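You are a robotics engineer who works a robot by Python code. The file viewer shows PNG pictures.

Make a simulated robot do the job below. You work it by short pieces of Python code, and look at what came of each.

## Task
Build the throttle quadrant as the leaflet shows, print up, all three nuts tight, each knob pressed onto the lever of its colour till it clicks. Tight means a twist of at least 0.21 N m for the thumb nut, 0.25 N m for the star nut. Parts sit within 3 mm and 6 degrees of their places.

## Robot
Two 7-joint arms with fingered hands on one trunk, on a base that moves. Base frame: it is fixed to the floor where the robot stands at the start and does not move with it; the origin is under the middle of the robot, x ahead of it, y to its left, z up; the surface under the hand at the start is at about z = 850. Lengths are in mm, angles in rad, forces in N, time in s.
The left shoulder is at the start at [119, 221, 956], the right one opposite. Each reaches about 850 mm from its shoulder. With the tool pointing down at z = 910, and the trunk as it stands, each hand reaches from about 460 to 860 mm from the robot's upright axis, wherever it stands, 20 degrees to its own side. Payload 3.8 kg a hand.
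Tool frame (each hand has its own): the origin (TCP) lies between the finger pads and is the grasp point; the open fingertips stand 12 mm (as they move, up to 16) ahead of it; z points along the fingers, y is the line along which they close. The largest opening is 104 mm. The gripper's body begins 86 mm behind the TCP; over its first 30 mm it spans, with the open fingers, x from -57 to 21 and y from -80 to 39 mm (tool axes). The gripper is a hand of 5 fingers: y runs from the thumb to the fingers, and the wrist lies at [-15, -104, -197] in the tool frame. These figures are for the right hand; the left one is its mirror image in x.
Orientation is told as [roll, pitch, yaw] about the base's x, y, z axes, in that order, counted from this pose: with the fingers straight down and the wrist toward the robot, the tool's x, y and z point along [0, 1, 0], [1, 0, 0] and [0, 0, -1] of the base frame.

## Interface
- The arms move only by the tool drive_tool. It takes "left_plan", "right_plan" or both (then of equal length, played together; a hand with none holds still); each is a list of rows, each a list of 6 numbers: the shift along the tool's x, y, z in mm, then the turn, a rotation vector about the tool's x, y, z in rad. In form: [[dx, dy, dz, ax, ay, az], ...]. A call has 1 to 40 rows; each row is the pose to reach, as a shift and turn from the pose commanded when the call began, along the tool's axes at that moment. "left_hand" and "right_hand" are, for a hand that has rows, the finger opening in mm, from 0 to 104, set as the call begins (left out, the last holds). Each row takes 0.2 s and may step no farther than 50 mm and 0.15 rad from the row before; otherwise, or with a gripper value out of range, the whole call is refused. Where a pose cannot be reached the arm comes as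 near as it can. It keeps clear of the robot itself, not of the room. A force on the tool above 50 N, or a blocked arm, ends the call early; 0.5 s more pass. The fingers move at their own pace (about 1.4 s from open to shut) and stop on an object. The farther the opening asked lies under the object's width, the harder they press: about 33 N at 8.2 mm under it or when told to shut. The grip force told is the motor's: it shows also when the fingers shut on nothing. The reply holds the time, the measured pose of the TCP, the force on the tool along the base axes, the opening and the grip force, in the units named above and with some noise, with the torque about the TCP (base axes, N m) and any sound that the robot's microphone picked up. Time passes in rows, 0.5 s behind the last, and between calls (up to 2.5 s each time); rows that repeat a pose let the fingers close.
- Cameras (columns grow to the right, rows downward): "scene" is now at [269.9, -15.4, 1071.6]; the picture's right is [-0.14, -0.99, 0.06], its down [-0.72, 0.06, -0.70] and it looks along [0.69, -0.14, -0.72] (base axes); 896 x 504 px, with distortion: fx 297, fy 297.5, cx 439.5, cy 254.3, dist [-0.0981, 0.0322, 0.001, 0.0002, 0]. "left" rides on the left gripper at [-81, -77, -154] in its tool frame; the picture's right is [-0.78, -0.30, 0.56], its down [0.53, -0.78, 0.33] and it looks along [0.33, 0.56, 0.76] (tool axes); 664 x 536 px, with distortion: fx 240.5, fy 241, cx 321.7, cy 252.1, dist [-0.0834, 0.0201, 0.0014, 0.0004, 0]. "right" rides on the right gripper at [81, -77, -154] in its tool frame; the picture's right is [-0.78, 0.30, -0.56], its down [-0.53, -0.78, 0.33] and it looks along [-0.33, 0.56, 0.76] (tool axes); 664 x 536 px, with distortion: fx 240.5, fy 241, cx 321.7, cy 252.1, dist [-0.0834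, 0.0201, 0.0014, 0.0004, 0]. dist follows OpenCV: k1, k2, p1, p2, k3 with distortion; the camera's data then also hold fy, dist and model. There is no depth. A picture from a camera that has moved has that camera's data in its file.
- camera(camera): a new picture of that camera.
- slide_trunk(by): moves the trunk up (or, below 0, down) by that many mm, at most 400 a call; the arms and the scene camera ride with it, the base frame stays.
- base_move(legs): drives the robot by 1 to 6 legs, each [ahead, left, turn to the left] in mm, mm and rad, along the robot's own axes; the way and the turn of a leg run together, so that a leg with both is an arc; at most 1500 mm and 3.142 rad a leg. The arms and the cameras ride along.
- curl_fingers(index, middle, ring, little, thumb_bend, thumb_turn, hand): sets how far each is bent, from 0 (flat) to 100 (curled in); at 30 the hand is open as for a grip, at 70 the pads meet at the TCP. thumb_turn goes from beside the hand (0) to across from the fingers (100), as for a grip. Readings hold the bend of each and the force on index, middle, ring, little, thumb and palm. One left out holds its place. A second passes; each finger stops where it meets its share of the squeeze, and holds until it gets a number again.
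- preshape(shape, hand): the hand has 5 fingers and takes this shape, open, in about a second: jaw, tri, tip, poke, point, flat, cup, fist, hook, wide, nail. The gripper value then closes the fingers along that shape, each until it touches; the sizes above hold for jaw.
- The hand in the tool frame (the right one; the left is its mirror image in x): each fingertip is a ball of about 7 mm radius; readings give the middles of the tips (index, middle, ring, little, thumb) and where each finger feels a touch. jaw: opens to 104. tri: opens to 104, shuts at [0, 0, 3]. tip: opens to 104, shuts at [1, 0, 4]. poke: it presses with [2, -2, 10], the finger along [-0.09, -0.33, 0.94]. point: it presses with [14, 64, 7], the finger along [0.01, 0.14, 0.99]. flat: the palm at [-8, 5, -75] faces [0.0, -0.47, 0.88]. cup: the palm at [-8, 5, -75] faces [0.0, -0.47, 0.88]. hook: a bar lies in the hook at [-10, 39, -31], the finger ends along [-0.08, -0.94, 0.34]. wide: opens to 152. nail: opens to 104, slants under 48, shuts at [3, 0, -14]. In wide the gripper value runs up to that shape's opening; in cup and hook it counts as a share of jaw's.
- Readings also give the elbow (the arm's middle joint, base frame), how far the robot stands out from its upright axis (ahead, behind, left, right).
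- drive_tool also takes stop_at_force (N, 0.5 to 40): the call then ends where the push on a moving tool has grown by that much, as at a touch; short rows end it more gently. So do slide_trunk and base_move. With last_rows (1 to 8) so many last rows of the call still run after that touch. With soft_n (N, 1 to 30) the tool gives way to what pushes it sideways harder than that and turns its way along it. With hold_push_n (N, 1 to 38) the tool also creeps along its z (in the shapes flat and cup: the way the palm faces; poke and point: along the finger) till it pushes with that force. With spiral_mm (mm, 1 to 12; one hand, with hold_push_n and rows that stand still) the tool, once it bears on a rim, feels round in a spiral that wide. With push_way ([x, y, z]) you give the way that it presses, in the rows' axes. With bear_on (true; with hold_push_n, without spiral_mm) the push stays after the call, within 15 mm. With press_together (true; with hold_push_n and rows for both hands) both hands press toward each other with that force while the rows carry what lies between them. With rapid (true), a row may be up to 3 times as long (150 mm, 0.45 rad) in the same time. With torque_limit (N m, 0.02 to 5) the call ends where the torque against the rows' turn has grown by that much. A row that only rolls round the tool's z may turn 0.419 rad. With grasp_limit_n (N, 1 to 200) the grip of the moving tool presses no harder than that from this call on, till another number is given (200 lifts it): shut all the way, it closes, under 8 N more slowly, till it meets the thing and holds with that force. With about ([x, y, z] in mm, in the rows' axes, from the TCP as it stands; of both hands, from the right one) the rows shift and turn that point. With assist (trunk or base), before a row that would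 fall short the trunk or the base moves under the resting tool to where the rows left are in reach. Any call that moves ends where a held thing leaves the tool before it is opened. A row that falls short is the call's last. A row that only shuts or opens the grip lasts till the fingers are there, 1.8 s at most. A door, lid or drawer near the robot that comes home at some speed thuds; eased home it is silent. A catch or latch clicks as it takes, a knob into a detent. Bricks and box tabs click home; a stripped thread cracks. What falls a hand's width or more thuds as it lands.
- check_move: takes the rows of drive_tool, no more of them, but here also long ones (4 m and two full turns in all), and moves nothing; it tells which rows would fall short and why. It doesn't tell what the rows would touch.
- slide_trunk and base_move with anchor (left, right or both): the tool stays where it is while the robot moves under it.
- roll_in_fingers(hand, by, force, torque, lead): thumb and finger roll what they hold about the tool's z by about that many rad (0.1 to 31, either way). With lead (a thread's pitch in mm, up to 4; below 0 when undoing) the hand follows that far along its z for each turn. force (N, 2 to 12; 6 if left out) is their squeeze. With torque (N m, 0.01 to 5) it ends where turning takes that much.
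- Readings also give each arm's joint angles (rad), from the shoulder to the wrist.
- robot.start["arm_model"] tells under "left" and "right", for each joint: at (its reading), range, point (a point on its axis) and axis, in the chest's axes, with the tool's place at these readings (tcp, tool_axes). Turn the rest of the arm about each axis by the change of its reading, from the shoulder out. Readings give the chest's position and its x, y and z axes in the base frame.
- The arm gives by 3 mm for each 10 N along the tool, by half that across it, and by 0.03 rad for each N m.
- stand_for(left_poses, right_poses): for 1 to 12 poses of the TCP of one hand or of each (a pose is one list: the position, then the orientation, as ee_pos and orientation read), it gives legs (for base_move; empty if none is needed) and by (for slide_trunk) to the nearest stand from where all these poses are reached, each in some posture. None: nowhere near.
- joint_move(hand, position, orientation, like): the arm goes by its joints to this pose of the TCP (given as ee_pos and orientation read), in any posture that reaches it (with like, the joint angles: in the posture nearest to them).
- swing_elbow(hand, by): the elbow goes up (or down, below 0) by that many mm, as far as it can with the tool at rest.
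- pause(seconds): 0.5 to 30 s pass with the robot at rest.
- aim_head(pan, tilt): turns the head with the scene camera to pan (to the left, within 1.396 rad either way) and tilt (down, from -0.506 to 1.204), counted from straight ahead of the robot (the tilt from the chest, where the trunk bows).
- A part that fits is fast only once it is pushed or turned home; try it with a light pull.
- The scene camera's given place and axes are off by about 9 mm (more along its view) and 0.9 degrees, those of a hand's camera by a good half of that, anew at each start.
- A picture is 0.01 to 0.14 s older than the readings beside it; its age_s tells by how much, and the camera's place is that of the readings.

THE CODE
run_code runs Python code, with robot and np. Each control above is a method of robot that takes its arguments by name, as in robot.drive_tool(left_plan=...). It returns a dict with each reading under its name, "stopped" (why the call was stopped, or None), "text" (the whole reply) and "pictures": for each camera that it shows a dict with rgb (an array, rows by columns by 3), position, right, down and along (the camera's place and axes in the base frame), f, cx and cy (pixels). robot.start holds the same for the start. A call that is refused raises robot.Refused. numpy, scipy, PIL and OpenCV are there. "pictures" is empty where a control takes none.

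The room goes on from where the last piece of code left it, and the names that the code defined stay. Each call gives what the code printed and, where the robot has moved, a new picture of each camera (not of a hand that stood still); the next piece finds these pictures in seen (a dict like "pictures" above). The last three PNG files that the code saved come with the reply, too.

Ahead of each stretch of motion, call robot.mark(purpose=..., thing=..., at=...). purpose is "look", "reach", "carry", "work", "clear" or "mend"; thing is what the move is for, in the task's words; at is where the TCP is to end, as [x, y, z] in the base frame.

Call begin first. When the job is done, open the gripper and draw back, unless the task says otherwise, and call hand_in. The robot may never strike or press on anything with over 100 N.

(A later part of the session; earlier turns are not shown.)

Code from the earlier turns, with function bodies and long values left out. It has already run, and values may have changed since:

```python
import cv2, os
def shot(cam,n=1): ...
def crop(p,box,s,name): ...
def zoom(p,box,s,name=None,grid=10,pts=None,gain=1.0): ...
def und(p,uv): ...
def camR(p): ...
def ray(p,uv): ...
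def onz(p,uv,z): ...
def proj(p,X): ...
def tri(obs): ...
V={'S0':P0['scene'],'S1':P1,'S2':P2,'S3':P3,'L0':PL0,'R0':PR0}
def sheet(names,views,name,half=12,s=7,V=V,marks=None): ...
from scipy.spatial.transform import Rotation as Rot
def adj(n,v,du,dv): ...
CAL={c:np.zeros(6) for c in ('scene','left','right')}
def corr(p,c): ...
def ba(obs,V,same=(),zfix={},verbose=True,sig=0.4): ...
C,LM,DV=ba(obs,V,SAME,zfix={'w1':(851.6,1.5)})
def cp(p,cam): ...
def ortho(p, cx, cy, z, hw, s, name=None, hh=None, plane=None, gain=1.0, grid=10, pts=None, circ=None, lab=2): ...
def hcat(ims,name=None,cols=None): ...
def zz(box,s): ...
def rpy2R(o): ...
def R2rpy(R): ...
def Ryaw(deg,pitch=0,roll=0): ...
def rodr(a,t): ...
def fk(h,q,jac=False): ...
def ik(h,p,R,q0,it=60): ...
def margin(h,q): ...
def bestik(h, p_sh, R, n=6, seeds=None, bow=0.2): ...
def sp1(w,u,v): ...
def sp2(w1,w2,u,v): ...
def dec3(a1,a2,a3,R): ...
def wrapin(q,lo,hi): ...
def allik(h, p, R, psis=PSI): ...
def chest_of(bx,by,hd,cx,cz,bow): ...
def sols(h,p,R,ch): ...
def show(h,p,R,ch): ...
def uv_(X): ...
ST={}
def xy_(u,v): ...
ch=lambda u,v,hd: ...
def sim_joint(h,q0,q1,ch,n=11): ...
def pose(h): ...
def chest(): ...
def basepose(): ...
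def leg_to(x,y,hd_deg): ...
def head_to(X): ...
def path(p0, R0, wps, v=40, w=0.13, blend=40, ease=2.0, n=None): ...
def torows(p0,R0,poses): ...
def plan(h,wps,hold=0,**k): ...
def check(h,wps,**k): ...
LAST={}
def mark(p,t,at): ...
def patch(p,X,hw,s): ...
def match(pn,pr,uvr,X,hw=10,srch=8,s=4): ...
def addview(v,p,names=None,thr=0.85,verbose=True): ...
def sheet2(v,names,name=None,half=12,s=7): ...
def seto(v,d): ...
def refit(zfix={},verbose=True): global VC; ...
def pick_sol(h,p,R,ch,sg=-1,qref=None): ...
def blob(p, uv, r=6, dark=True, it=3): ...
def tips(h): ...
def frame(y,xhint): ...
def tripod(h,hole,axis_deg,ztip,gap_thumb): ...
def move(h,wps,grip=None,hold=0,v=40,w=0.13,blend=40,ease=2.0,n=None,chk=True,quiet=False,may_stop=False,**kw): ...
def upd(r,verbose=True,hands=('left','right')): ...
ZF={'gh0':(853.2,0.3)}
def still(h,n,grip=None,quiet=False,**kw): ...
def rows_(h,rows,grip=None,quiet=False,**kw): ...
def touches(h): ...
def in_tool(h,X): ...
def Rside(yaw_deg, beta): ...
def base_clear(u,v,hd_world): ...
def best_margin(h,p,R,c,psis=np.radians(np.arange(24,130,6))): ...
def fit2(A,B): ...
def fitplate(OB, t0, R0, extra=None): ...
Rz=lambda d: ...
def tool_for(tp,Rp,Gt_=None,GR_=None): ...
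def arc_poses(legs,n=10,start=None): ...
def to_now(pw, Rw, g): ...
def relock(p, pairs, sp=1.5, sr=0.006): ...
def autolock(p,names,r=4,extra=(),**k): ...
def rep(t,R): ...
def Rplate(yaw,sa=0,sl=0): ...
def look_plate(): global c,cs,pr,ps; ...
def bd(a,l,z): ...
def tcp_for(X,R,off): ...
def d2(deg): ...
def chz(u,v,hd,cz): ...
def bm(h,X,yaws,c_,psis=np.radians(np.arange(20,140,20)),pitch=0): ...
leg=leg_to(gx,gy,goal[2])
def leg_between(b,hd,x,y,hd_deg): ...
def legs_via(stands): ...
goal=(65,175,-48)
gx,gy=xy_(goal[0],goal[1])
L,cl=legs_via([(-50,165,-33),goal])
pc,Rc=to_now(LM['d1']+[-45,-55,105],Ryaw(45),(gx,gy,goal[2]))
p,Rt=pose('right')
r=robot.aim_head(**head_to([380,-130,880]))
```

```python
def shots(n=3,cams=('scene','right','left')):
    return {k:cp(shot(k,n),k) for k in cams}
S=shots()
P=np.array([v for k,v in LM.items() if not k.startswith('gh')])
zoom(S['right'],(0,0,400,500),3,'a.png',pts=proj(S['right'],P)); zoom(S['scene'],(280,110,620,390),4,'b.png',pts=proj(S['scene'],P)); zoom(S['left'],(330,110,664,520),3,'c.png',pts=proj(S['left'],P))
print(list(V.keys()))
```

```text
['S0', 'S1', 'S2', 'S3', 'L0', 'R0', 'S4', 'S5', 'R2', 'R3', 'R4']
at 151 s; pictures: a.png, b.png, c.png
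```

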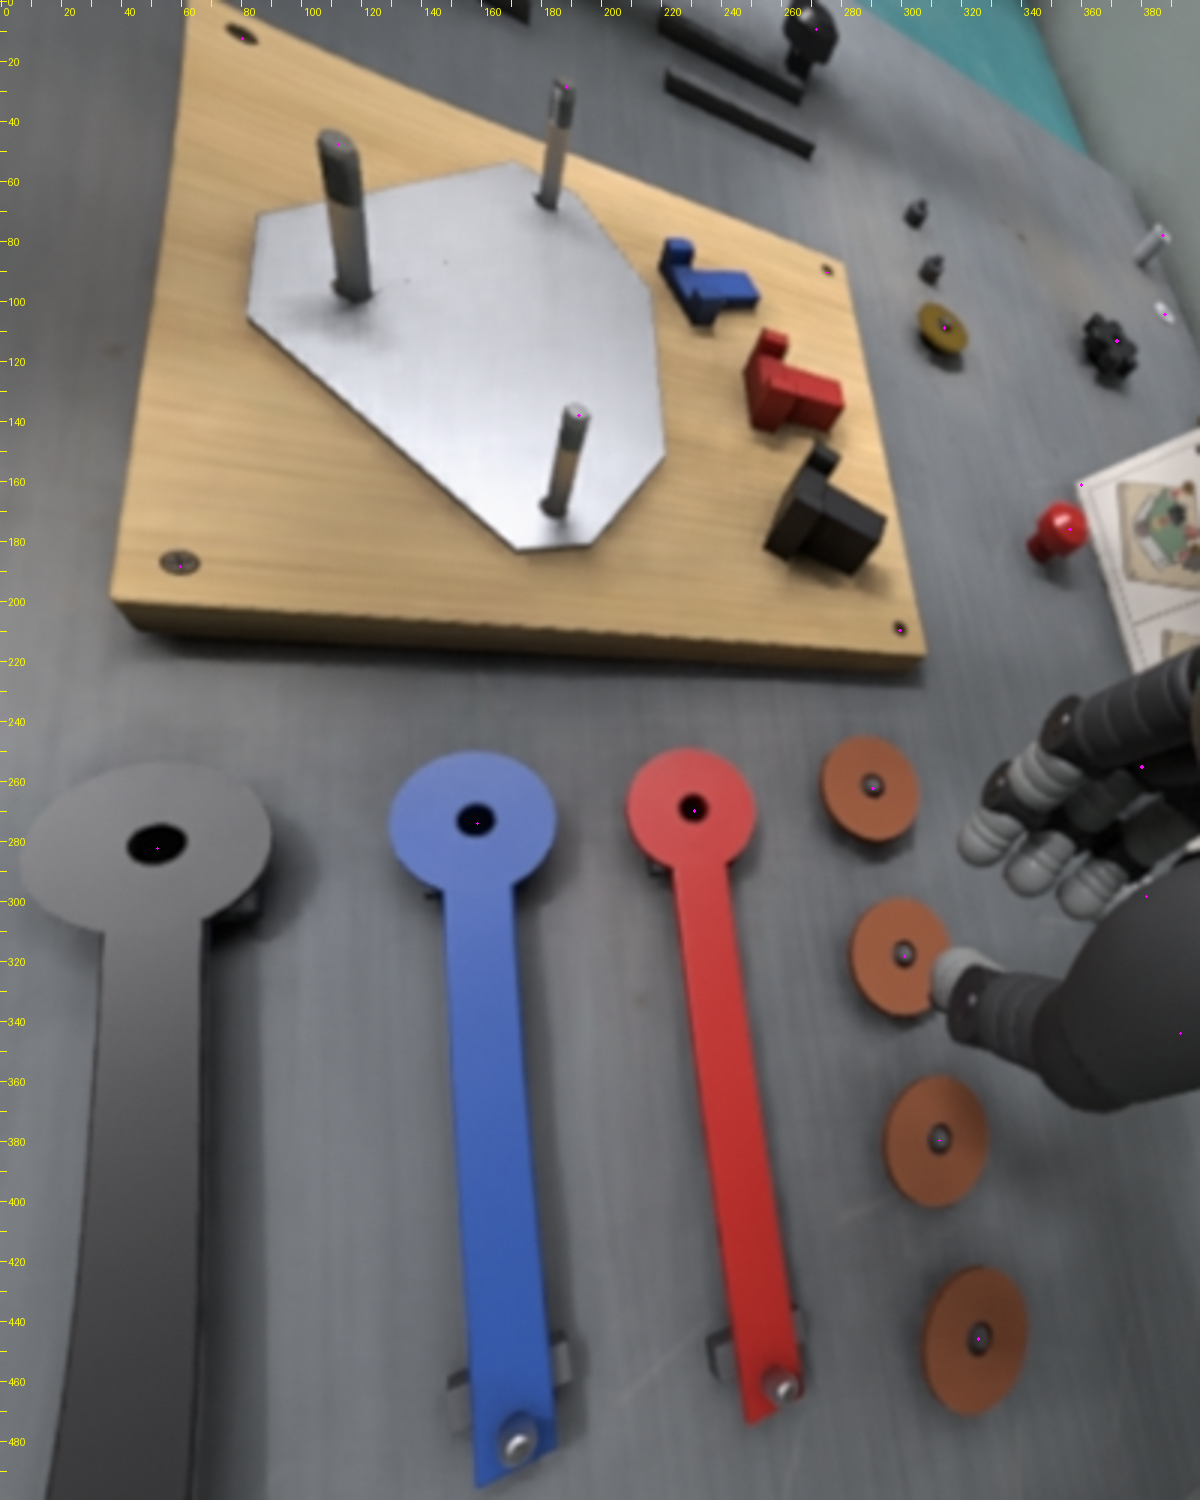

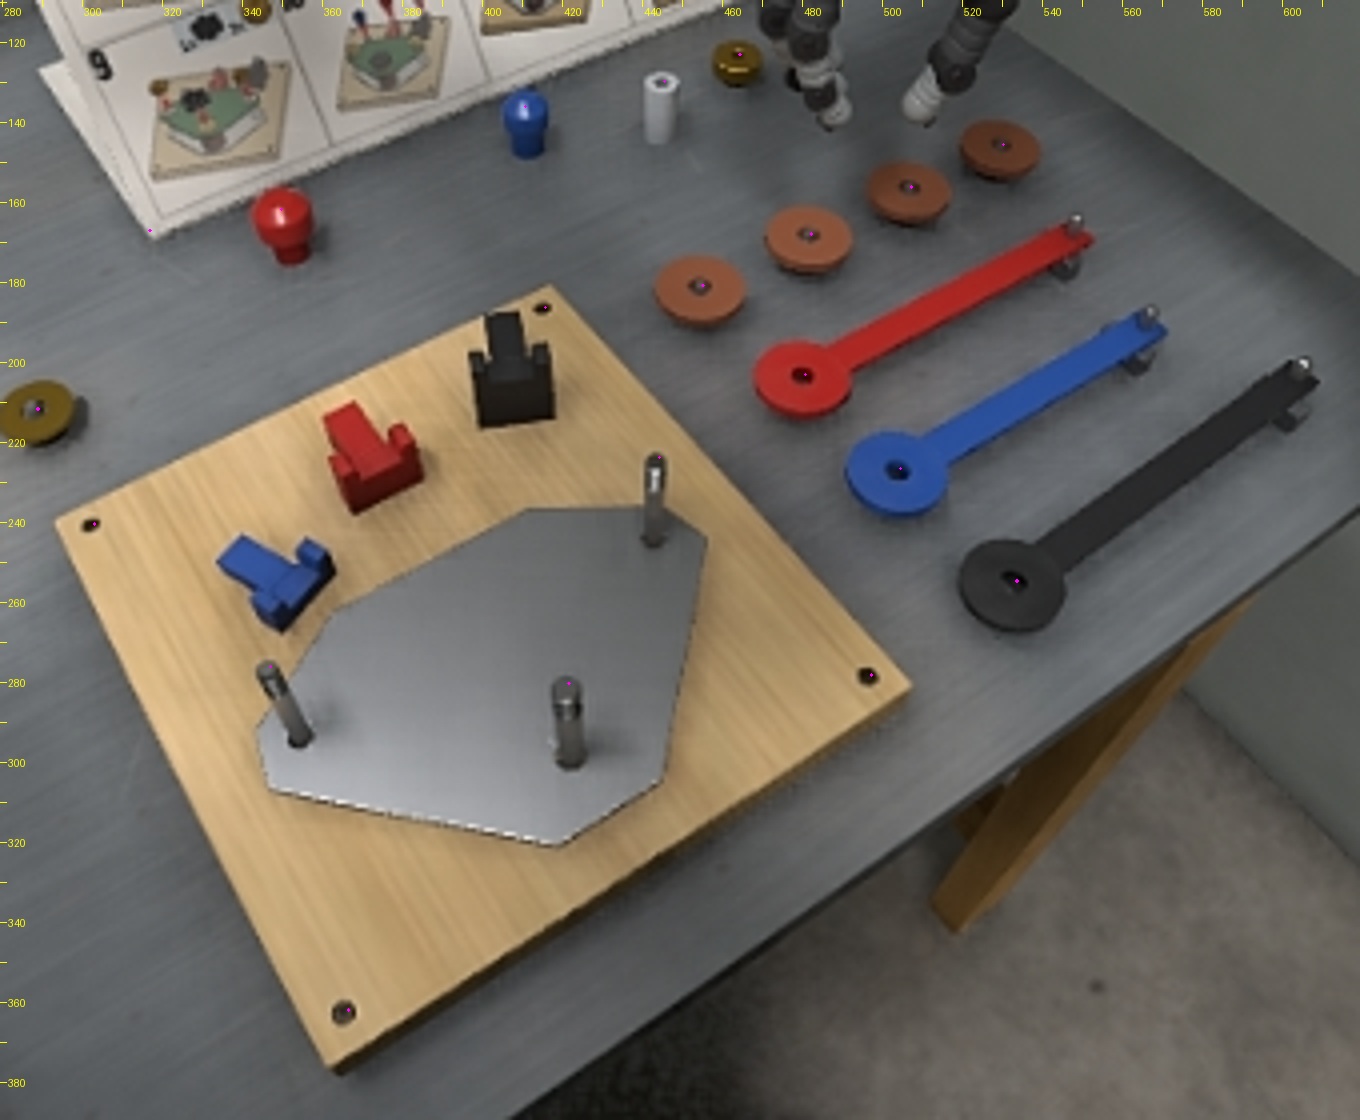

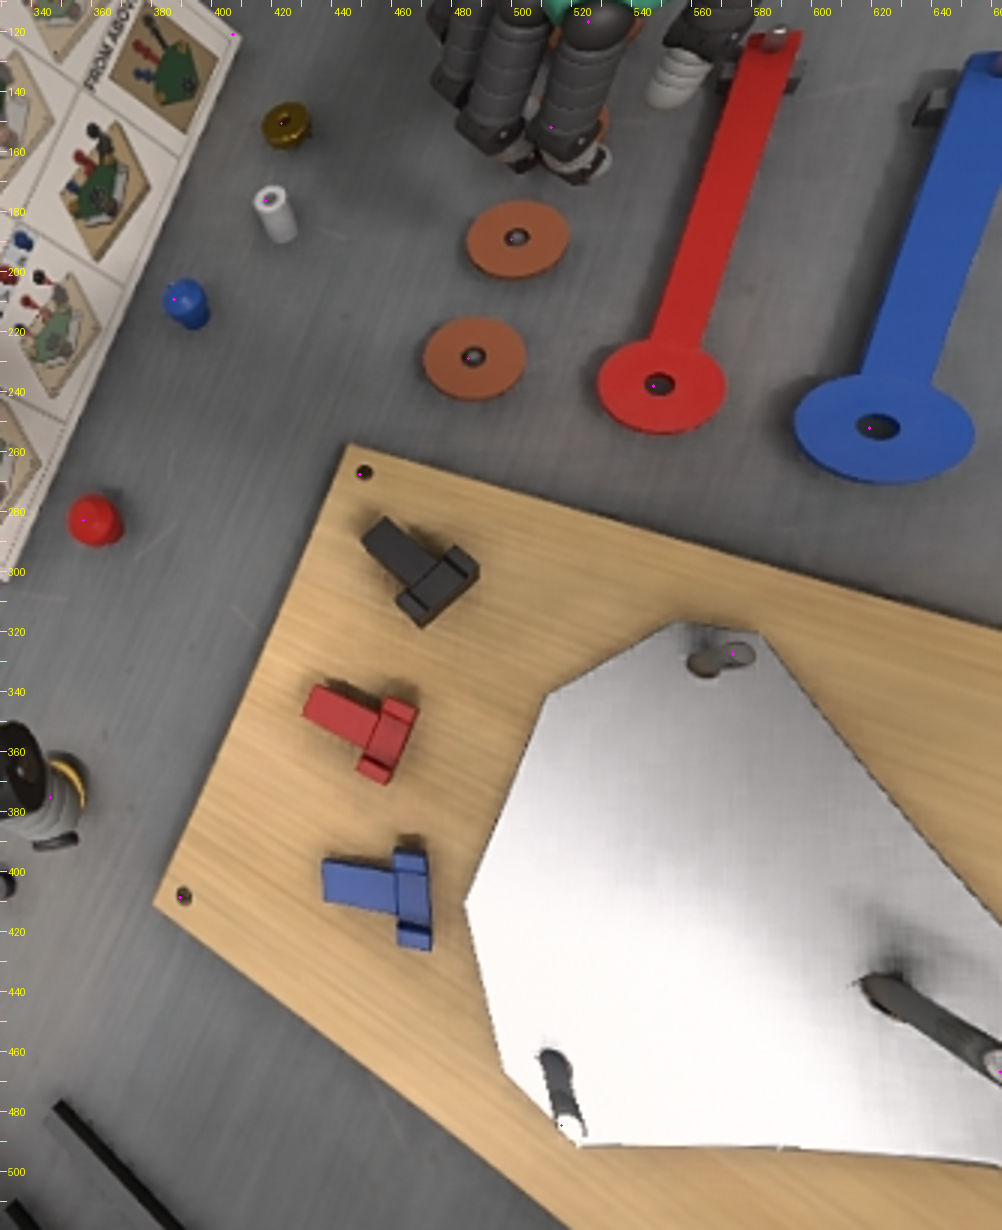

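```python
names=[k for k in LM if not k.startswith('gh') and not k.startswith('leaf') and k not in('redK','bluK','blkK','star')]
LM0={k:v.copy() for k,v in LM.items()}
addview('S6',shot('scene',4),names); addview('L1',shot('left',4),names); addview('R5',shot('right',4),names)
refit(ZF)
print({k:(LM[k]-LM0[k]).round(1).tolist() for k in LM}); print({k:np.round(v,4).tolist() for k,v in CAL.items()})
```

```text
S6 [('scrFL', 0.99, [-0.9, 0.2]), ('scrFR', 0.98, [-0.8, 0.2]), ('scrNL', 0.99, [-1.3, 0.8]), ('scrNR', 0.98, [-0.9, 0.4]), ('w1', 0.96, [-1.8, 0.4]), ('w2', 0.96, [-0.9, -0.0]), ('ch0', 0.94, [-1.4, 0.7]), ('ch1', 0.98, [-1.4, 0.6]), ('redH', 0.97, [-0.7, 0.1]), ('bluH', 0.97, [-0.8, 0.4]), ('blkH', 0.9, [-0.6, -0.1])]
L1 [('scrFL', 0.99, [1.3, -0.6]), ('scrFR', 0.99, [1.5, -0.5]), ('w2', 0.97, [0.4, -0.7]), ('redH', 0.98, [2.0, -0.7]), ('bluH', 0.97, [2.7, -0.6])]
R5 [('scrFL', 0.97, [0.0, -0.8]), ('scrFR', 0.98, [0.0, -0.7]), ('scrNL', 0.97, [-0.3, -1.4]), ('scrNR', 0.99, [0.0, -1.2]), ('redH', 0.98, [0.0, -0.7]), ('bluH', 0.97, [-0.1, -0.9]), ('blkH', 0.94, [-0.4, -1.8])]
scene [-0.7  4.5 -6.7] [-0.23  0.66 -0.78] sd [0.4 0.5 0.4]
left [ 2.4 -1.5  6.7] [-0.37  0.39  0.1 ] sd [1.  0.9 0.6]
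right [-6.1 -4.6  8.4] [-0.18  0.19  0.09] sd [0.7 0.6 0.5]
L0 rms 0.18 max tn2 0.5 [ 0.2 -0.2 -0.1] [ 0.03  0.09 -0.01]
L1 rms 0.15 max w2 0.3 [-0.2  0.2  0.2] [-0.04 -0.07  0.01]
R0 rms 0.24 max tn1 0.8 [-0.3 -0.4 -0.1] [ 0.05 -0.07  0.01]
R2 rms 0.27 max gh2 0.5 [ 0.1 -0.1 -0.1] [-0.01  0.03  0.01]
R3 rms 0.22 max gh1 0.4 [-0.   0.1  0.3] [0.02 0.   0.01]
R4 rms 0.16 max gh0 0.4 [ 0.3  0.2 -0. ] [-0.02  0.03 -0.01]
R5 rms 0.11 max blkH 0.3 [-0.1  0.1  0. ] [-0.03 -0.   -0.02]
S0 rms 0.15 max stC 0.4 [-0.1  0.2 -0.1] [ 0.01 -0.01 -0.01]
S1 rms 0.13 max tn2 0.3 [ 0.1 -0.  -0.6] [-0.01 -0.01 -0.01]
S2 rms 0.13 max stC 0.4 [ 0.1 -0.3  0.2] [-0.01  0.01  0.  ]
S3 rms 0.16 max scrNL 0.3 [-0.4  0.2 -0.2] [ 0.02 -0.01  0.02]
S4 rms 0.13 max blkH 0.4 [-0.  -0.1  0.3] [-0.   -0.04  0.01]
S5 rms 0.19 max gold 0.5 [-0.   0.1  0. ] [-0.04  0.   -0.01]
S6 rms 0.16 max blkH 0.4 [ 0.3 -0.1  0.2] [ 0.03  0.08 -0.01]
scrFL [541.6  34.7 869.2] [0.5 0.5 0.6]
scrFR [ 504.2 -186.   869.2] [0.6 0.5 0.6]
scrNL [307.8  74.  869.2] [0.4 0.4 0.6]
scrNR [ 270.5 -146.7  869.2] [0.4 0.4 0.6]
w1 [585.8 344.6 851.1] [0.6 0.6 0.5]
w2 [963.5 140.3 851.1] [1.  0.7 0.6]
sp2 [963.8 207.2 883.6] [1.5 0.9 0.7]
sp1 [ 578.9 -338.3  883.7] [0.8 0.8 0.7]
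tn2 [925.2  -5.2 865.8] [1.  0.8 0.7]
tn1 [ 586.5 -408.1  865.9] [0.9 1.  0.7]
star [803.5  47.1 873.1] [0.8 0.6 0.6]
gh0 [816.3 189.3 853.5] [0.7 0.6 0.4]
gh1 [904.9 237.2 853.6] [1.  0.8 0.4]
gh2 [748.9 263.1 853.6] [0.6 0.6 0.4]
ch0 [446.9 280.1 862.3] [0.5 0.5 0.6]
ch1 [372.9 212.5 869.9] [0.5 0.5 0.7]
ch2 [398.5 367.2 855.7] [0.7 1.2 1.1]
stC [324.1 -42.1 925.7] [0.7 0.4 1. ]
stL [398.3  25.4 923.6] [0.5 0.4 0.6]
stR [ 372.  -130.5  923.6] [0.5 0.4 0.6]
redH [ 392.7 -246.4  866.2] [0.5 0.5 0.6]
bluH [ 327.7 -235.6  866.2] [0.4 0.5 0.6]
blkH [ 257.6 -225.2  866.3] [0.4 0.5 0.6]
d1 [ 465.6 -253.5  866. ] [0.6 0.6 0.7]
d2 [ 454.3 -320.5  866.1] [0.6 0.7 0.7]
d3 [ 442.9 -387.5  866. ] [0.6 0.8 0.7]
d4 [ 431.4 -454.5  866. ] [0.7 1.  0.7]
gold [623.6  21.  863.9] [0.7 0.5 0.7]
{'scrFL': [-0.2, -0.1, 0.2], 'scrFR': [-0.3, 0.1, 0.3], 'scrNL': [0.0, 0.2, 0.2], 'scrNR': [-0.0, 0.2, 0.2], 'w1': [0.1, -0.3, 0.2], 'w2': [-0.2, -0.4, 0.1], 'sp2': [-0.4, -0.5, 0.2], 'sp1': [-0.4, 0.1, 0.2], 'tn2': [-0.4, -0.3, 0.2], 'tn1': [-0.4, 0.1, 0.3], 'star': [-0.3, -0.2, 0.2], 'gh0': [-0.1, -0.3, 0.1], 'gh1': [-0.2, -0.4, 0.1], 'gh2': [-0.0, -0.3, 0.1], 'ch0': [0.1, -0.1, 0.2], 'ch1': [0.2, 0.1, 0.1], 'ch2': [0.2, -0.1, 0.1], 'stC': [0.1, 0.1, -0.1], 'stL': [0.0, 0.1, 0.1], 'stR': [-0.1, 0.1, 0.2], 'redH': [-0.3, 0.2, 0.4], 'bluH': [-0.2, 0.3, 0.4], 'blkH': [-0.1, 0.5, 0.5], 'd1': [-0.3, 0.2, 0.3], 'd2': [-0.3, 0.2, 0.3], 'd3': [-0.4, 0.3, 0.3], 'd4': [-0.4, 0.3, 0.3], 'gold': [-0.1, -0.1, 0.2], 'leafTL': [0.0, 0.0, 0.0], 'leafBL': [0.0, 0.0, 0.0], 'leafBR': [0.0, 0.0, 0.0], 'redK': [0.0, 0.0, 0.0], 'bluK': [0.0, 0.0, 0.0], 'blkK': [0.0, 0.0, 0.0]}
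{'scene': [-0.6523, 4.5006, -6.7051, -0.004, 0.0115, -0.0137], 'left': [2.35, -1.4743, 6.72, -0.0065, 0.0068, 0.0018], 'right': [-6.1229, -4.6071, 8.4151, -0.0032, 0.0034, 0.0017]}
at 151 s; pictures: none, as the robot has not moved
```

```python
stC,stL,stR=LM['stC'].copy(),LM['stL'].copy(),LM['stR'].copy()
Rd=Ryaw(45)
g=tcp_for(LM['d1']-[0,0,2.2],Rd,[-2.5,0.5,3.2]); print(g)
mark('reach','brown disc',g)
r=move('right',[(g+[0,0,45],Rd),(g,Rd)],grip=62,v=25,blend=25,hold=1)
print('aim err',pose('right')[0]-g); print(in_tool('right',LM['d1'])); print(np.array(ST['right_fingertips']))
pr=cp(shot('right',2),'right'); zoom(pr,(230,200,430,380),5,'a.png',pts=proj(pr,np.r_[tips('right'),[LM['d1']]]))
```

```text
[ 463.46 -252.11  867.03]
t153.4 right [ 465.7 -253.9  865.9] [-0.1  0.  44.9] F [0.3, 0.7, -0.1] T [-0.03, 0.03, 0.02] w 61.5 g 0.0 ff [0.0, 0.0, 0.0, 0.0, 0.0, 0.1] q [ 1.54  0.38 -1.6   1.13  2.03 -1.04 -1.06]
  >> right joints allow a turn about the tool's z of: [3.316, -0.524]
aim err [ 2.24 -1.79 -1.13]
[ 0.35  0.18 -0.14]
[[  5.8  37.8   4. ]
 [-11.1  37.9   4.2]
 [-28.4  38.5   0.9]
 [-42.2  40.5 -12.2]
 [  0.4 -39.4   2. ]]
at 153 s; pictures: scene, right, a.png
```

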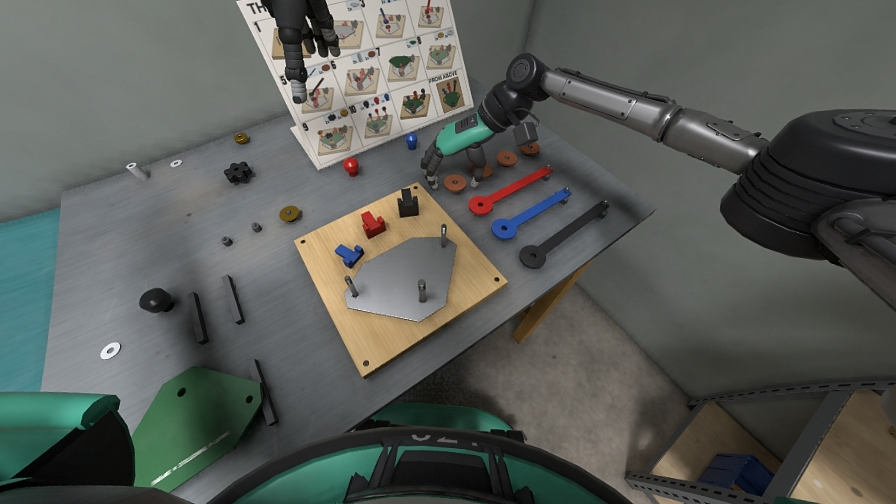

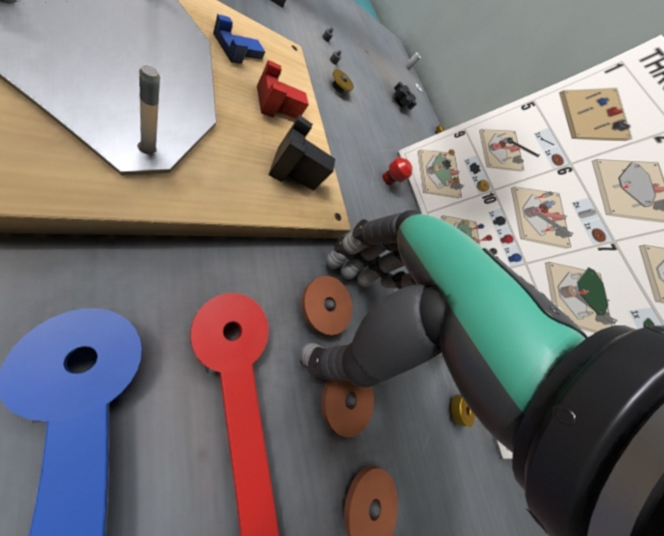

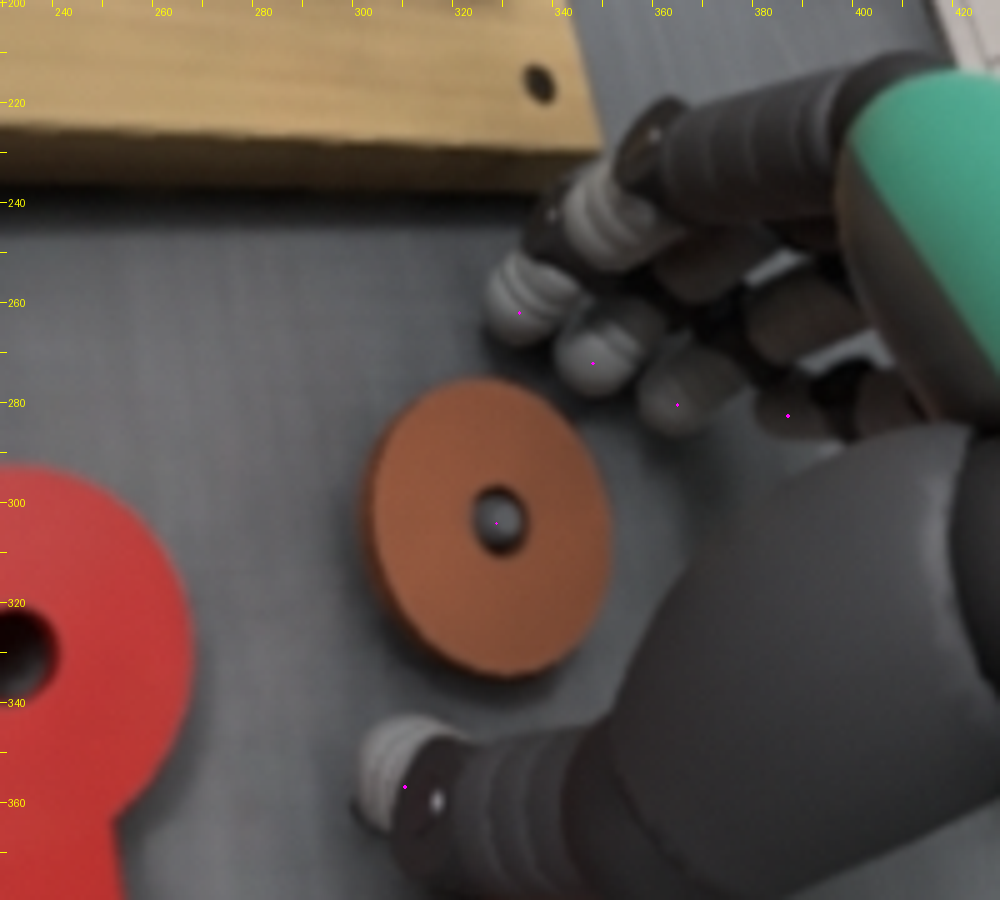

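```python
r=move('right',[(g,Rd)],grip=38,n=2,hold=3)
print(np.array(ST['right_fingertips']), in_tool('right',LM['d1']))
pr=cp(shot('right',2),'right'); zoom(pr,(270,240,400,360),7,'a.png',pts=proj(pr,np.r_[tips('right'),[LM['d1']]]))
```

```text
t154.9 right [ 462.  -252.8  865.3] [-0.1  0.  44.9] F [-1.5, -1.7, -0.3] T [-0.01, 0.0, 0.0] w 37.2 g 5.4 ff [5.9, 2.2, 0.0, 0.0, 10.3, 0.1] q [ 1.54  0.39 -1.6   1.15  2.03 -1.04 -1.05]
  >> left_mean force: [-0.06, -0.05, 0.01]
  >> right_mean force: [-1.62, -1.31, -0.06]
  >> right_touch: [[5.5, 21.0, 3.9], [-11.1, 22.1, 2.6], -, -, [1.6, -19.0, 3.3]]
  >> right joints allow a turn about the tool's z of: [3.316, -0.698]
[[  6.9  25.9   4. ]
 [-11.4  26.4   2.7]
 [-27.9  21.9   0.6]
 [-42.1  25.1 -12.7]
 [  0.2 -24.7   2.6]] [-3.04  2.03 -0.73]
at 155 s; pictures: scene, right, a.png
```

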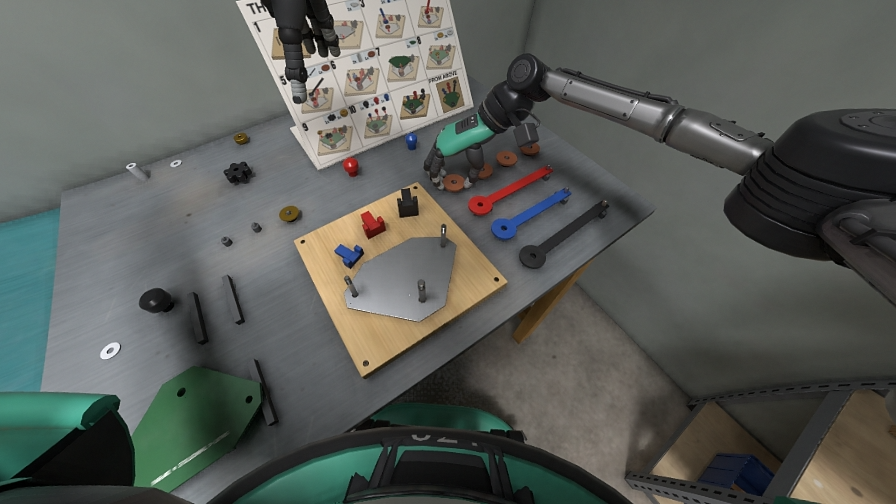

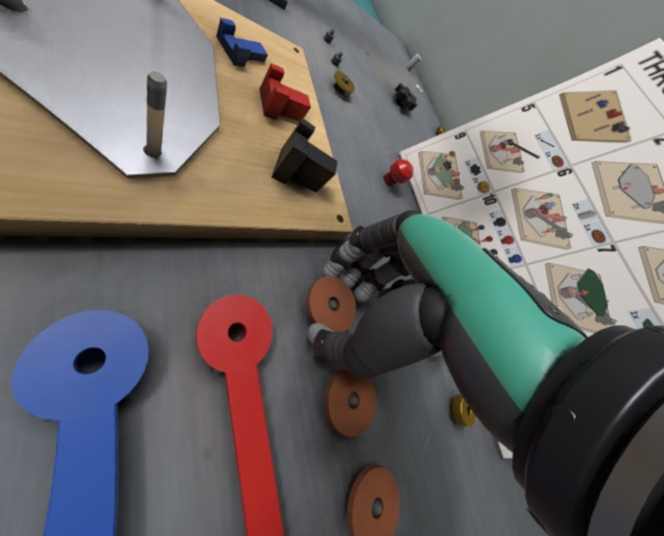

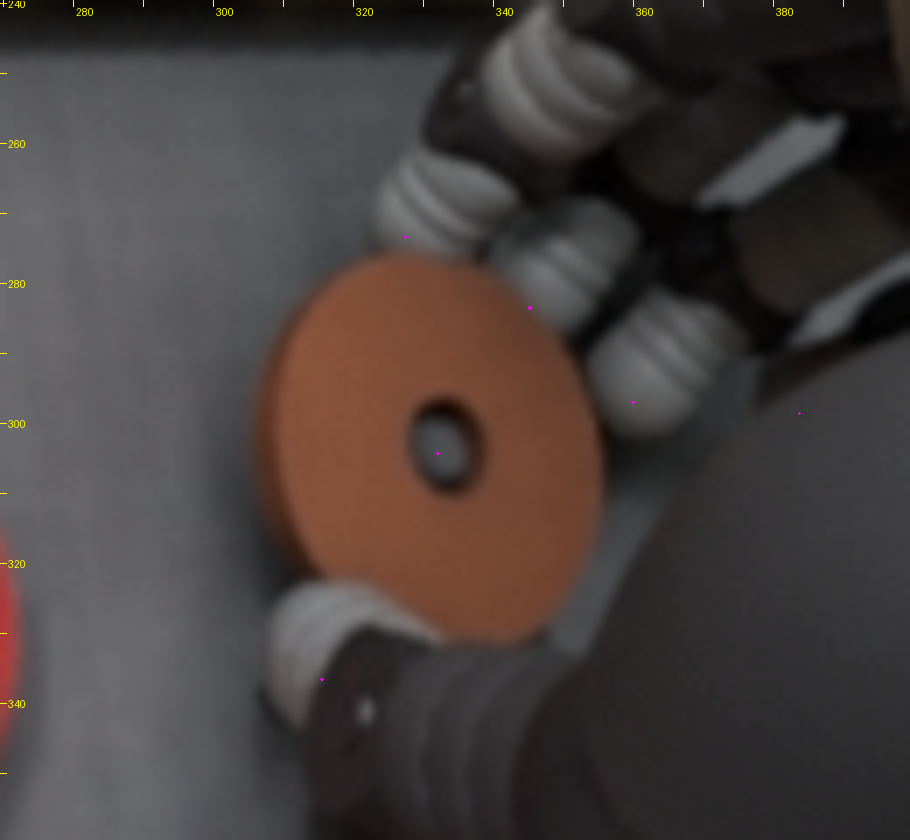

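```python
p,Rt=pose('right'); off=np.array([-2.8,1.2,-0.3])   # disc top centre in the tool
a=tcp_for(stC+[0,0,4+7],Rd,off); print(a)
mark('carry','brown disc',a-[0,0,55])
r=move('right',[(p+[0,0,35],Rd),(np.r_[(p*.7+a*.3)[:2],958],Rd),(a+[0,0,20],Rd),(a,Rd)],v=32,blend=25,hold=1)
def look(h='right',box=(270,240,400,360),extra=(),sbox=(370,230,480,330),lbox=None):
    global S
    S=shots(3,('scene',h)+(('left',) if lbox else ()))
    P=np.array([stC,stL,stR]+list(extra))
    zoom(S[h],box,7,'a.png',pts=proj(S[h],P),gain=1.3); zoom(S['scene'],sbox,8,'b.png',pts=proj(S['scene'],P),gain=1.2)
    if lbox: zoom(S['left'],lbox,5,'c.png',pts=proj(S['left'],P))
p,Rt=pose('right'); look(extra=[p+Rt@off]); print(in_tool('right',stC))
```

```text
[321.24 -40.95 936.44]
t157.9 right [320.6 -39.  938.3] [ 0.3  0.1 45.3] F [0.4, -0.5, -0.5] T [-0.01, -0.01, 0.02] w 37.2 g 0.3 ff [0.7, 0.2, 0.0, 0.1, 0.8, 0.0] q [ 1.83  0.7  -1.75  2.25  1.66 -0.79 -0.13]
  >> right_touch: [[5.8, 21.0, 4.7], -, -, -, [-0.1, -19.5, 3.4]]
  >> right joints allow a turn about the tool's z of: [2.618, -3.142]
[-4.69  0.26 12.54]
at 158 s; pictures: scene, right, a.png, b.png
```

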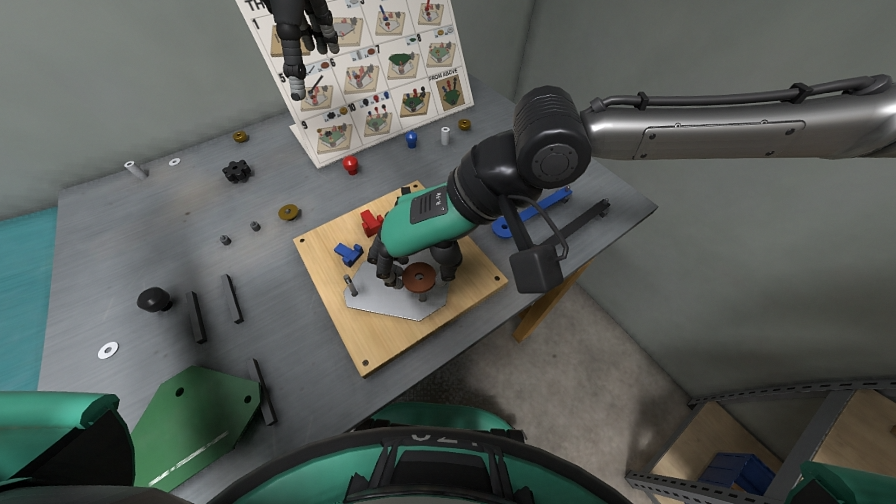

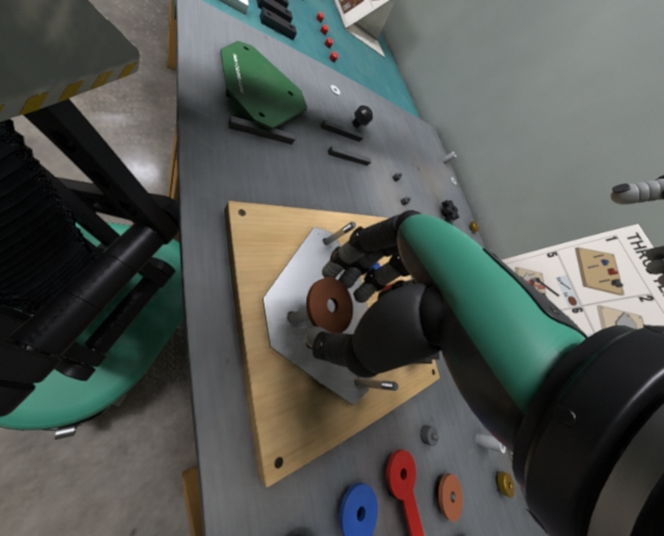

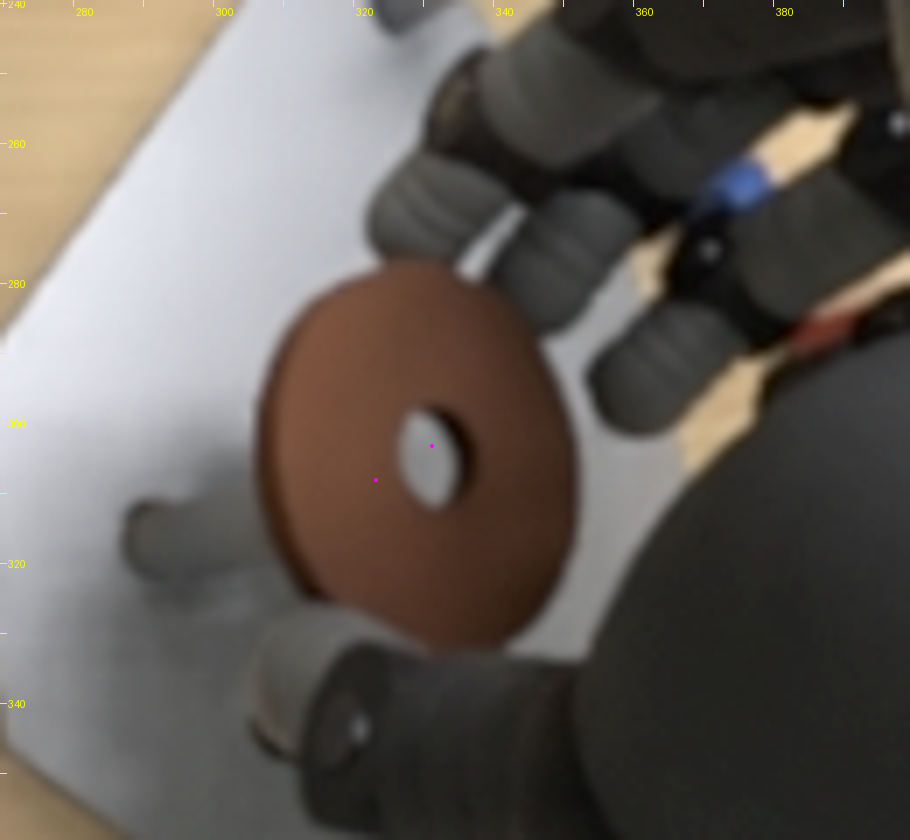

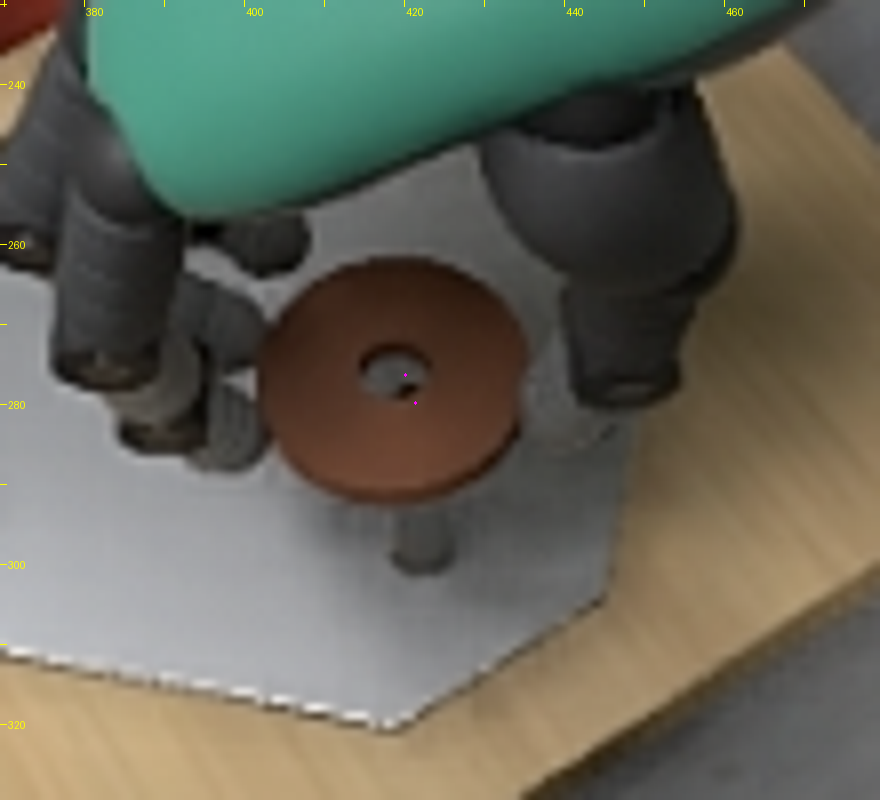

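```python
def sample(p,uv,ch_=None):
    im=p['rgb'].astype(np.float32); uv=np.asarray(uv,np.float32).reshape(-1,1,2)
    return cv2.remap(im,uv[...,0],uv[...,1],cv2.INTER_LINEAR).reshape(-1,3)
def circ(cen,n,r,N=48):
    n=n/np.linalg.norm(n); e1=np.cross(n,[0,1.,0]); e1/=np.linalg.norm(e1); e2=np.cross(n,e1); a=np.arange(N)*2*np.pi/N
    return cen+r*(np.outer(np.cos(a),e1)+np.outer(np.sin(a),e2))
cr=autolock(S['right'],['scrNL','scrNR','scrFR'],6,[(np.r_[stC[:2],873],(291,316.5))])
cs=autolock(S['scene'],['scrNL','scrNR','scrFL','ch0','ch1'],4,[(np.r_[stC[:2],873],(422.3,298))])
X,e=tri([(cr,(331.9,304.6)),(cs,(418.8,275.8))]); print(X,e,in_tool('right',X),X-stC)
n=np.array([0,0,1.])
P=np.r_[circ(X,n,21),circ(X,n,5.5,24),circ(X-4*n,n,21)]
zoom(cr,(280,260,370,350),10,'a.png',pts=proj(cr,P),gain=1.5); zoom(cs,(390,250,450,310),15,'b.png',pts=proj(cs,P),gain=1.5)
print(np.array(ST['right_fingertips']))
```

```text
relock [ 0.2 -0.8  0.9] [ 0.26  0.   -0.03] res 1.22
relock [-0.3 -1.2  0.5] [-0.04  0.02  0.1 ] res 0.56
[326.38 -41.64 936.03] [array([-0., -0.]), array([ 0., -0.])] [-5.97  2.19  2.23] [ 2.31  0.44 10.29]
[[  6.1  27.3   3.1]
 [-11.1  28.    4.4]
 [-27.9  21.9   0.6]
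 [-41.6  23.7 -12. ]
 [  0.3 -27.1   2.8]]
at 158 s; pictures: a.png, b.png
```

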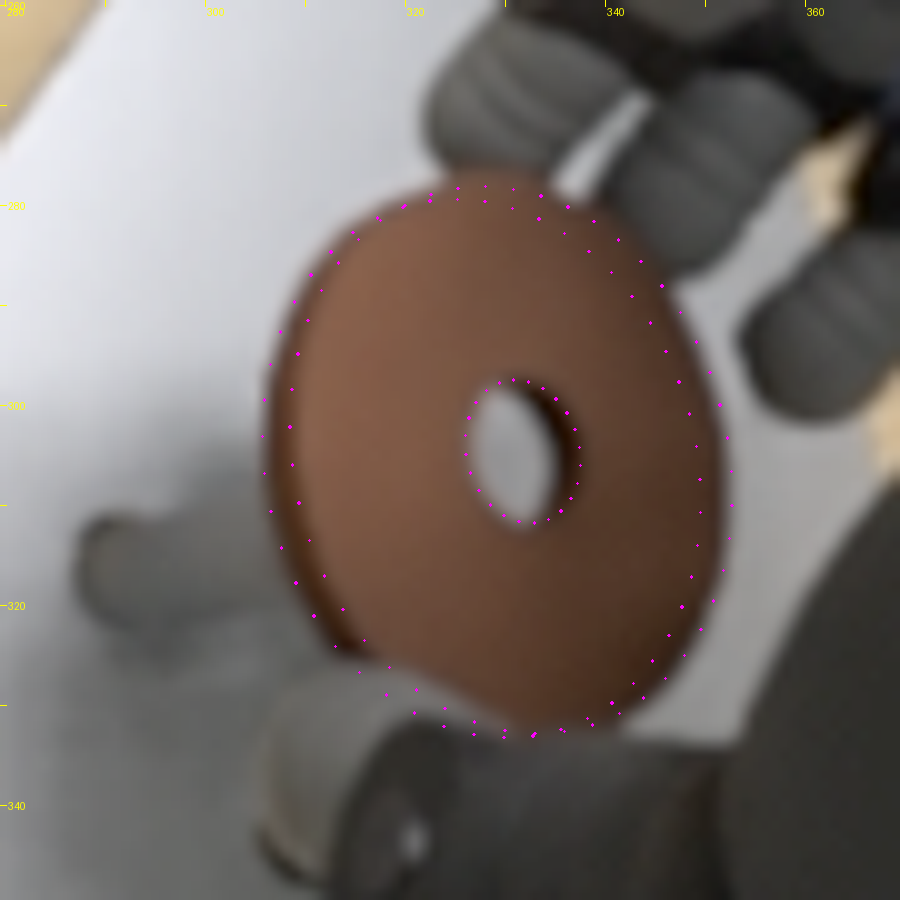

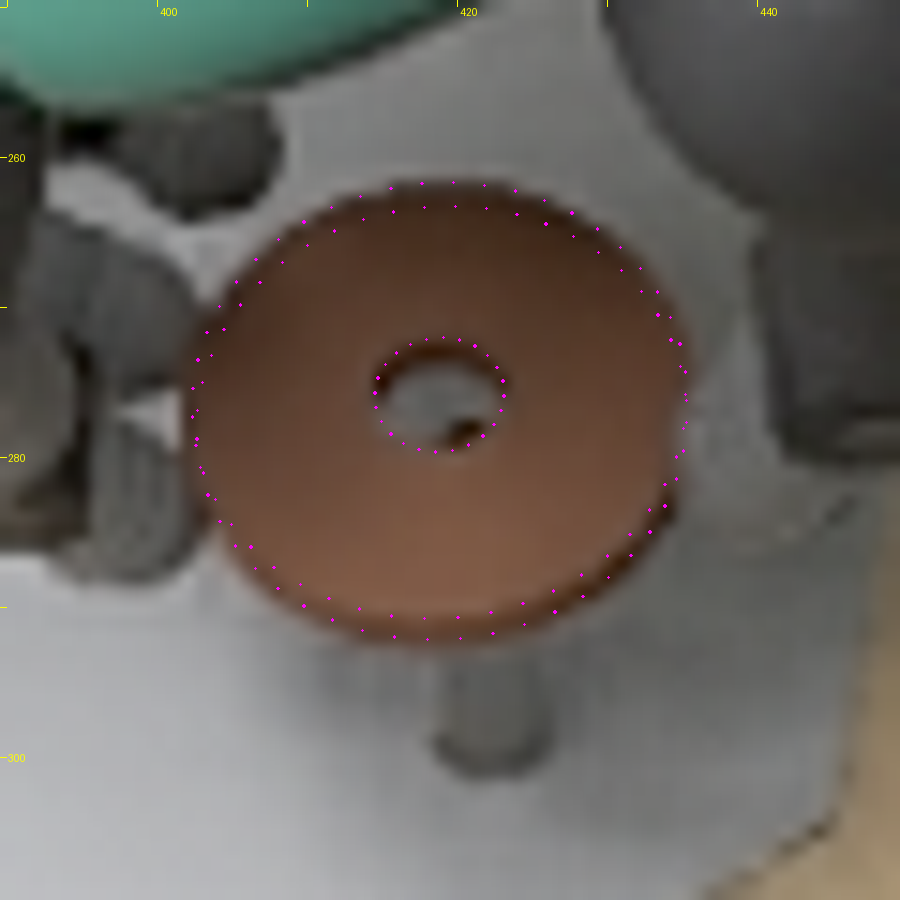

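```python
def mount_from(r,h):
    p=r['pictures'][h]; P=np.array(r[h+'_ee_pos']); R=rpy2R(r[h+'_orientation']); return R.T@(np.array(p['position'])-P),R.T@camR(p)
for r_,h in((LAST['r'],'right'),(robot.start,'right'),(robot.start,'left')):
    a,b=mount_from(r_,h); print(h,a.round(2),b.round(4).T.tolist())
print([np.round(shot('right')['position'],2) for _ in range(5)], LAST['r']['pictures']['right']['position'])
print({k:v for k,v in LAST['r']['pictures']['right'].items() if k!='rgb'})
```

```text
Traceback (most recent call last):
  File "code102", line 5, in <module>
    a,b=mount_from(r_,h); print(h,a.round(2),b.round(4).T.tolist())
        ~~~~~~~~~~^^^^^^
  File "code102", line 3, in mount_from
    p=r['pictures'][h]; P=np.array(r[h+'_ee_pos']); R=rpy2R(r[h+'_orientation']); return R.T@(np.array(p['position'])-P),R.T@camR(p)
      ~~~~~~~~~~~~~^^^
KeyError: 'right'
at 158 s; pictures: none, as the robot has not moved
```

```python
print(LAST['r']['pictures'].keys(), robot.start['pictures'].keys())
for h in('right','left'):
    a,b=mount_from(robot.start,h); print(h,a.round(2),b.round(4).T.tolist())
pp=[shot('right') for _ in range(5)]
print([np.round(x['position'],2).tolist() for x in pp], [np.round(x['along'],4).tolist() for x in pp])
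print({k:v for k,v in pp[0].items() if k!='rgb'})
P_,R_=pose('right'); print(R_.T@(np.array(pp[0]['position'])-P_),(R_.T@camR(pp[0])).T.round(4).tolist())
```

```text
dict_keys([]) dict_keys(['scene', 'right', 'left'])
right [  82.28  -78.54 -155.34] [[-0.7757, 0.2972, -0.5568], [-0.5358, -0.7763, 0.332], [-0.3336, 0.5559, 0.7614]]
left [ -80.6   -76.65 -154.12] [[-0.7766, -0.2947, 0.5568], [0.5338, -0.7773, 0.3331], [0.3347, 0.5559, 0.7609]]
[[209.5, -38.3, 1093.9], [209.5, -38.3, 1093.9], [209.5, -38.3, 1093.9], [209.5, -38.3, 1093.9], [209.5, -38.3, 1093.9]] [[0.6251, 0.1623, -0.7635], [0.6251, 0.1623, -0.7635], [0.6251, 0.1623, -0.7635], [0.6251, 0.1623, -0.7635], [0.6251, 0.1623, -0.7635]]
{'position': array([ 209.5,  -38.3, 1093.9]), 'right': array([ 0.76, -0.34,  0.55]), 'down': array([-0.17, -0.93, -0.33]), 'along': array([ 0.63,  0.16, -0.76]), 'f': 240.5, 'cx': 321.7, 'cy': 252.1, 'fy': 241.0, 'dist': array([-0.08,  0.02,  0.  ,  0.  ,  0.  ]), 'model': 'radial', 'age_s': 0.102}
[  80.19  -77.86 -155.12] [[-0.7755, 0.2972, -0.557], [-0.5359, -0.7762, 0.3321], [-0.3336, 0.556, 0.7613]]
at 158 s; pictures: none, as the robot has not moved
```

```python
def orth(M): u_,_,vt=np.linalg.svd(M); return u_@vt
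MR=orth(np.array([[-0.7756,0.2972,-0.5569],[-0.5358,-0.7763,0.3320],[-0.3336,0.5560,0.7613]]).T)
Mx=np.diag([-1.,1,1])
MOUNT={'right':(np.array([81,-77.3,-154.3]),MR),'left':(np.array([-81,-77.3,-154.3]),Mx@MR@Mx)}
def pose_of(praw,h):
    mp,mR=MOUNT[h]; R=orth(camR(praw))@mR.T; return np.array(praw['position'])-R@mp,R
def xpose(h): return pose_of(shot(h),h)
rpose=pose if 'rpose' not in globals() else rpose
def pose(h): return xpose(h)
for h in('right','left'):
    a,b=xpose(h); c_,d_=rpose(h); print(h,a.round(2),(a-c_).round(2),np.degrees(Rot.from_matrix(d_.T@b).as_rotvec()).round(2))
def on_tool_z(pc,uv,zt,h='right'):
    # point on the pixel's ray that lies at tool z = zt
    P,R=pose(h); d=ray(pc,uv)[0]; o=np.array(pc['position']); t_=(zt-(o-P)@R[:,2])/(d@R[:,2]); X=o+d*t_; return X,(X-P)@R
for zt in(-1,0,1):
    for nm,pc in(('raw',S['right']),('lock',cr)):
        X,xt=on_tool_z(pc,(331.9,304.6),zt); print(nm,zt,(X-stC).round(2),xt.round(2),(proj(cs,X)[0]-(418.8,275.8)).round(2))
print(onz(S['right'],(291,316.5),873)-stC)
```

```text
right [320.8  -39.96 939.13] [ 0.2  -0.96  0.83] [-0. -0. -0.]
left [ 550.67  -85.49 1105.16] [-0.43  0.31  0.86] [-0.01  0.01 -0.14]
raw -1 [-1.66  0.92 14.38] [-1.98  0.27 -1.  ] [1.65 0.68]
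lock -1 [-0.81  0.71 14.38] [-2.73  0.73 -1.  ] [1.32 0.15]
raw 0 [-0.89  0.85 13.38] [-2.58  0.76  0.  ] [1.33 0.64]
lock 0 [-0.04  0.64 13.37] [-3.33  1.22  0.  ] [1.   0.11]
raw 1 [-0.12  0.77 12.37] [-3.19  1.25  1.  ] [1.   0.59]
lock 1 [ 0.73  0.58 12.37] [-3.93  1.71  1.  ] [0.67 0.07]
[ -1.83   0.49 -52.74]
at 158 s; pictures: none, as the robot has not moved
```

```python
def descend(h,dxy,zs,grip=None,Rn=None,**kw):
    p,R=pose(h); Rn=R if Rn is None else Rn
    return rows_(h,torows(p,R,[(p+[dxy[0],dxy[1],-z],Rn) for z in zs]),grip=grip,**kw)
p,Rt=pose('right'); D=p[2]-887
r=descend('right',(-0.7,-0.8),[1.5,4.5,7,8.5,10,11.5,13.5,17]+list(np.linspace(21,D,8)),grip=35.5,stop_at_force=2.5)
look()
```

```text
t159.6 right [321.7 -40.5 931.3] [ 0.3  0.1 45.3] F [-0.7, -0.1, 0.6] T [0.02, 0.02, 0.02] w 36.3 g 4.4 ff [2.8, 1.2, 0.0, 0.1, 4.3, 0.0] q [ 1.82  0.7  -1.78  2.25  1.65 -0.77 -0.14]
  >> right_touch: [[4.9, 20.5, 4.5], [-11.9, 21.8, 3.2], -, -, [0.8, -20.1, 2.5]]
  >> right joints allow a turn about the tool's z of: [2.618, -3.142]
  >> stopped in row 6 (right hand): the force on the tool changed by as much as was asked; the commanded pose now lies on the row's line, as far along as the tool got
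at 160 s; pictures: scene, right, a.png, b.png
```

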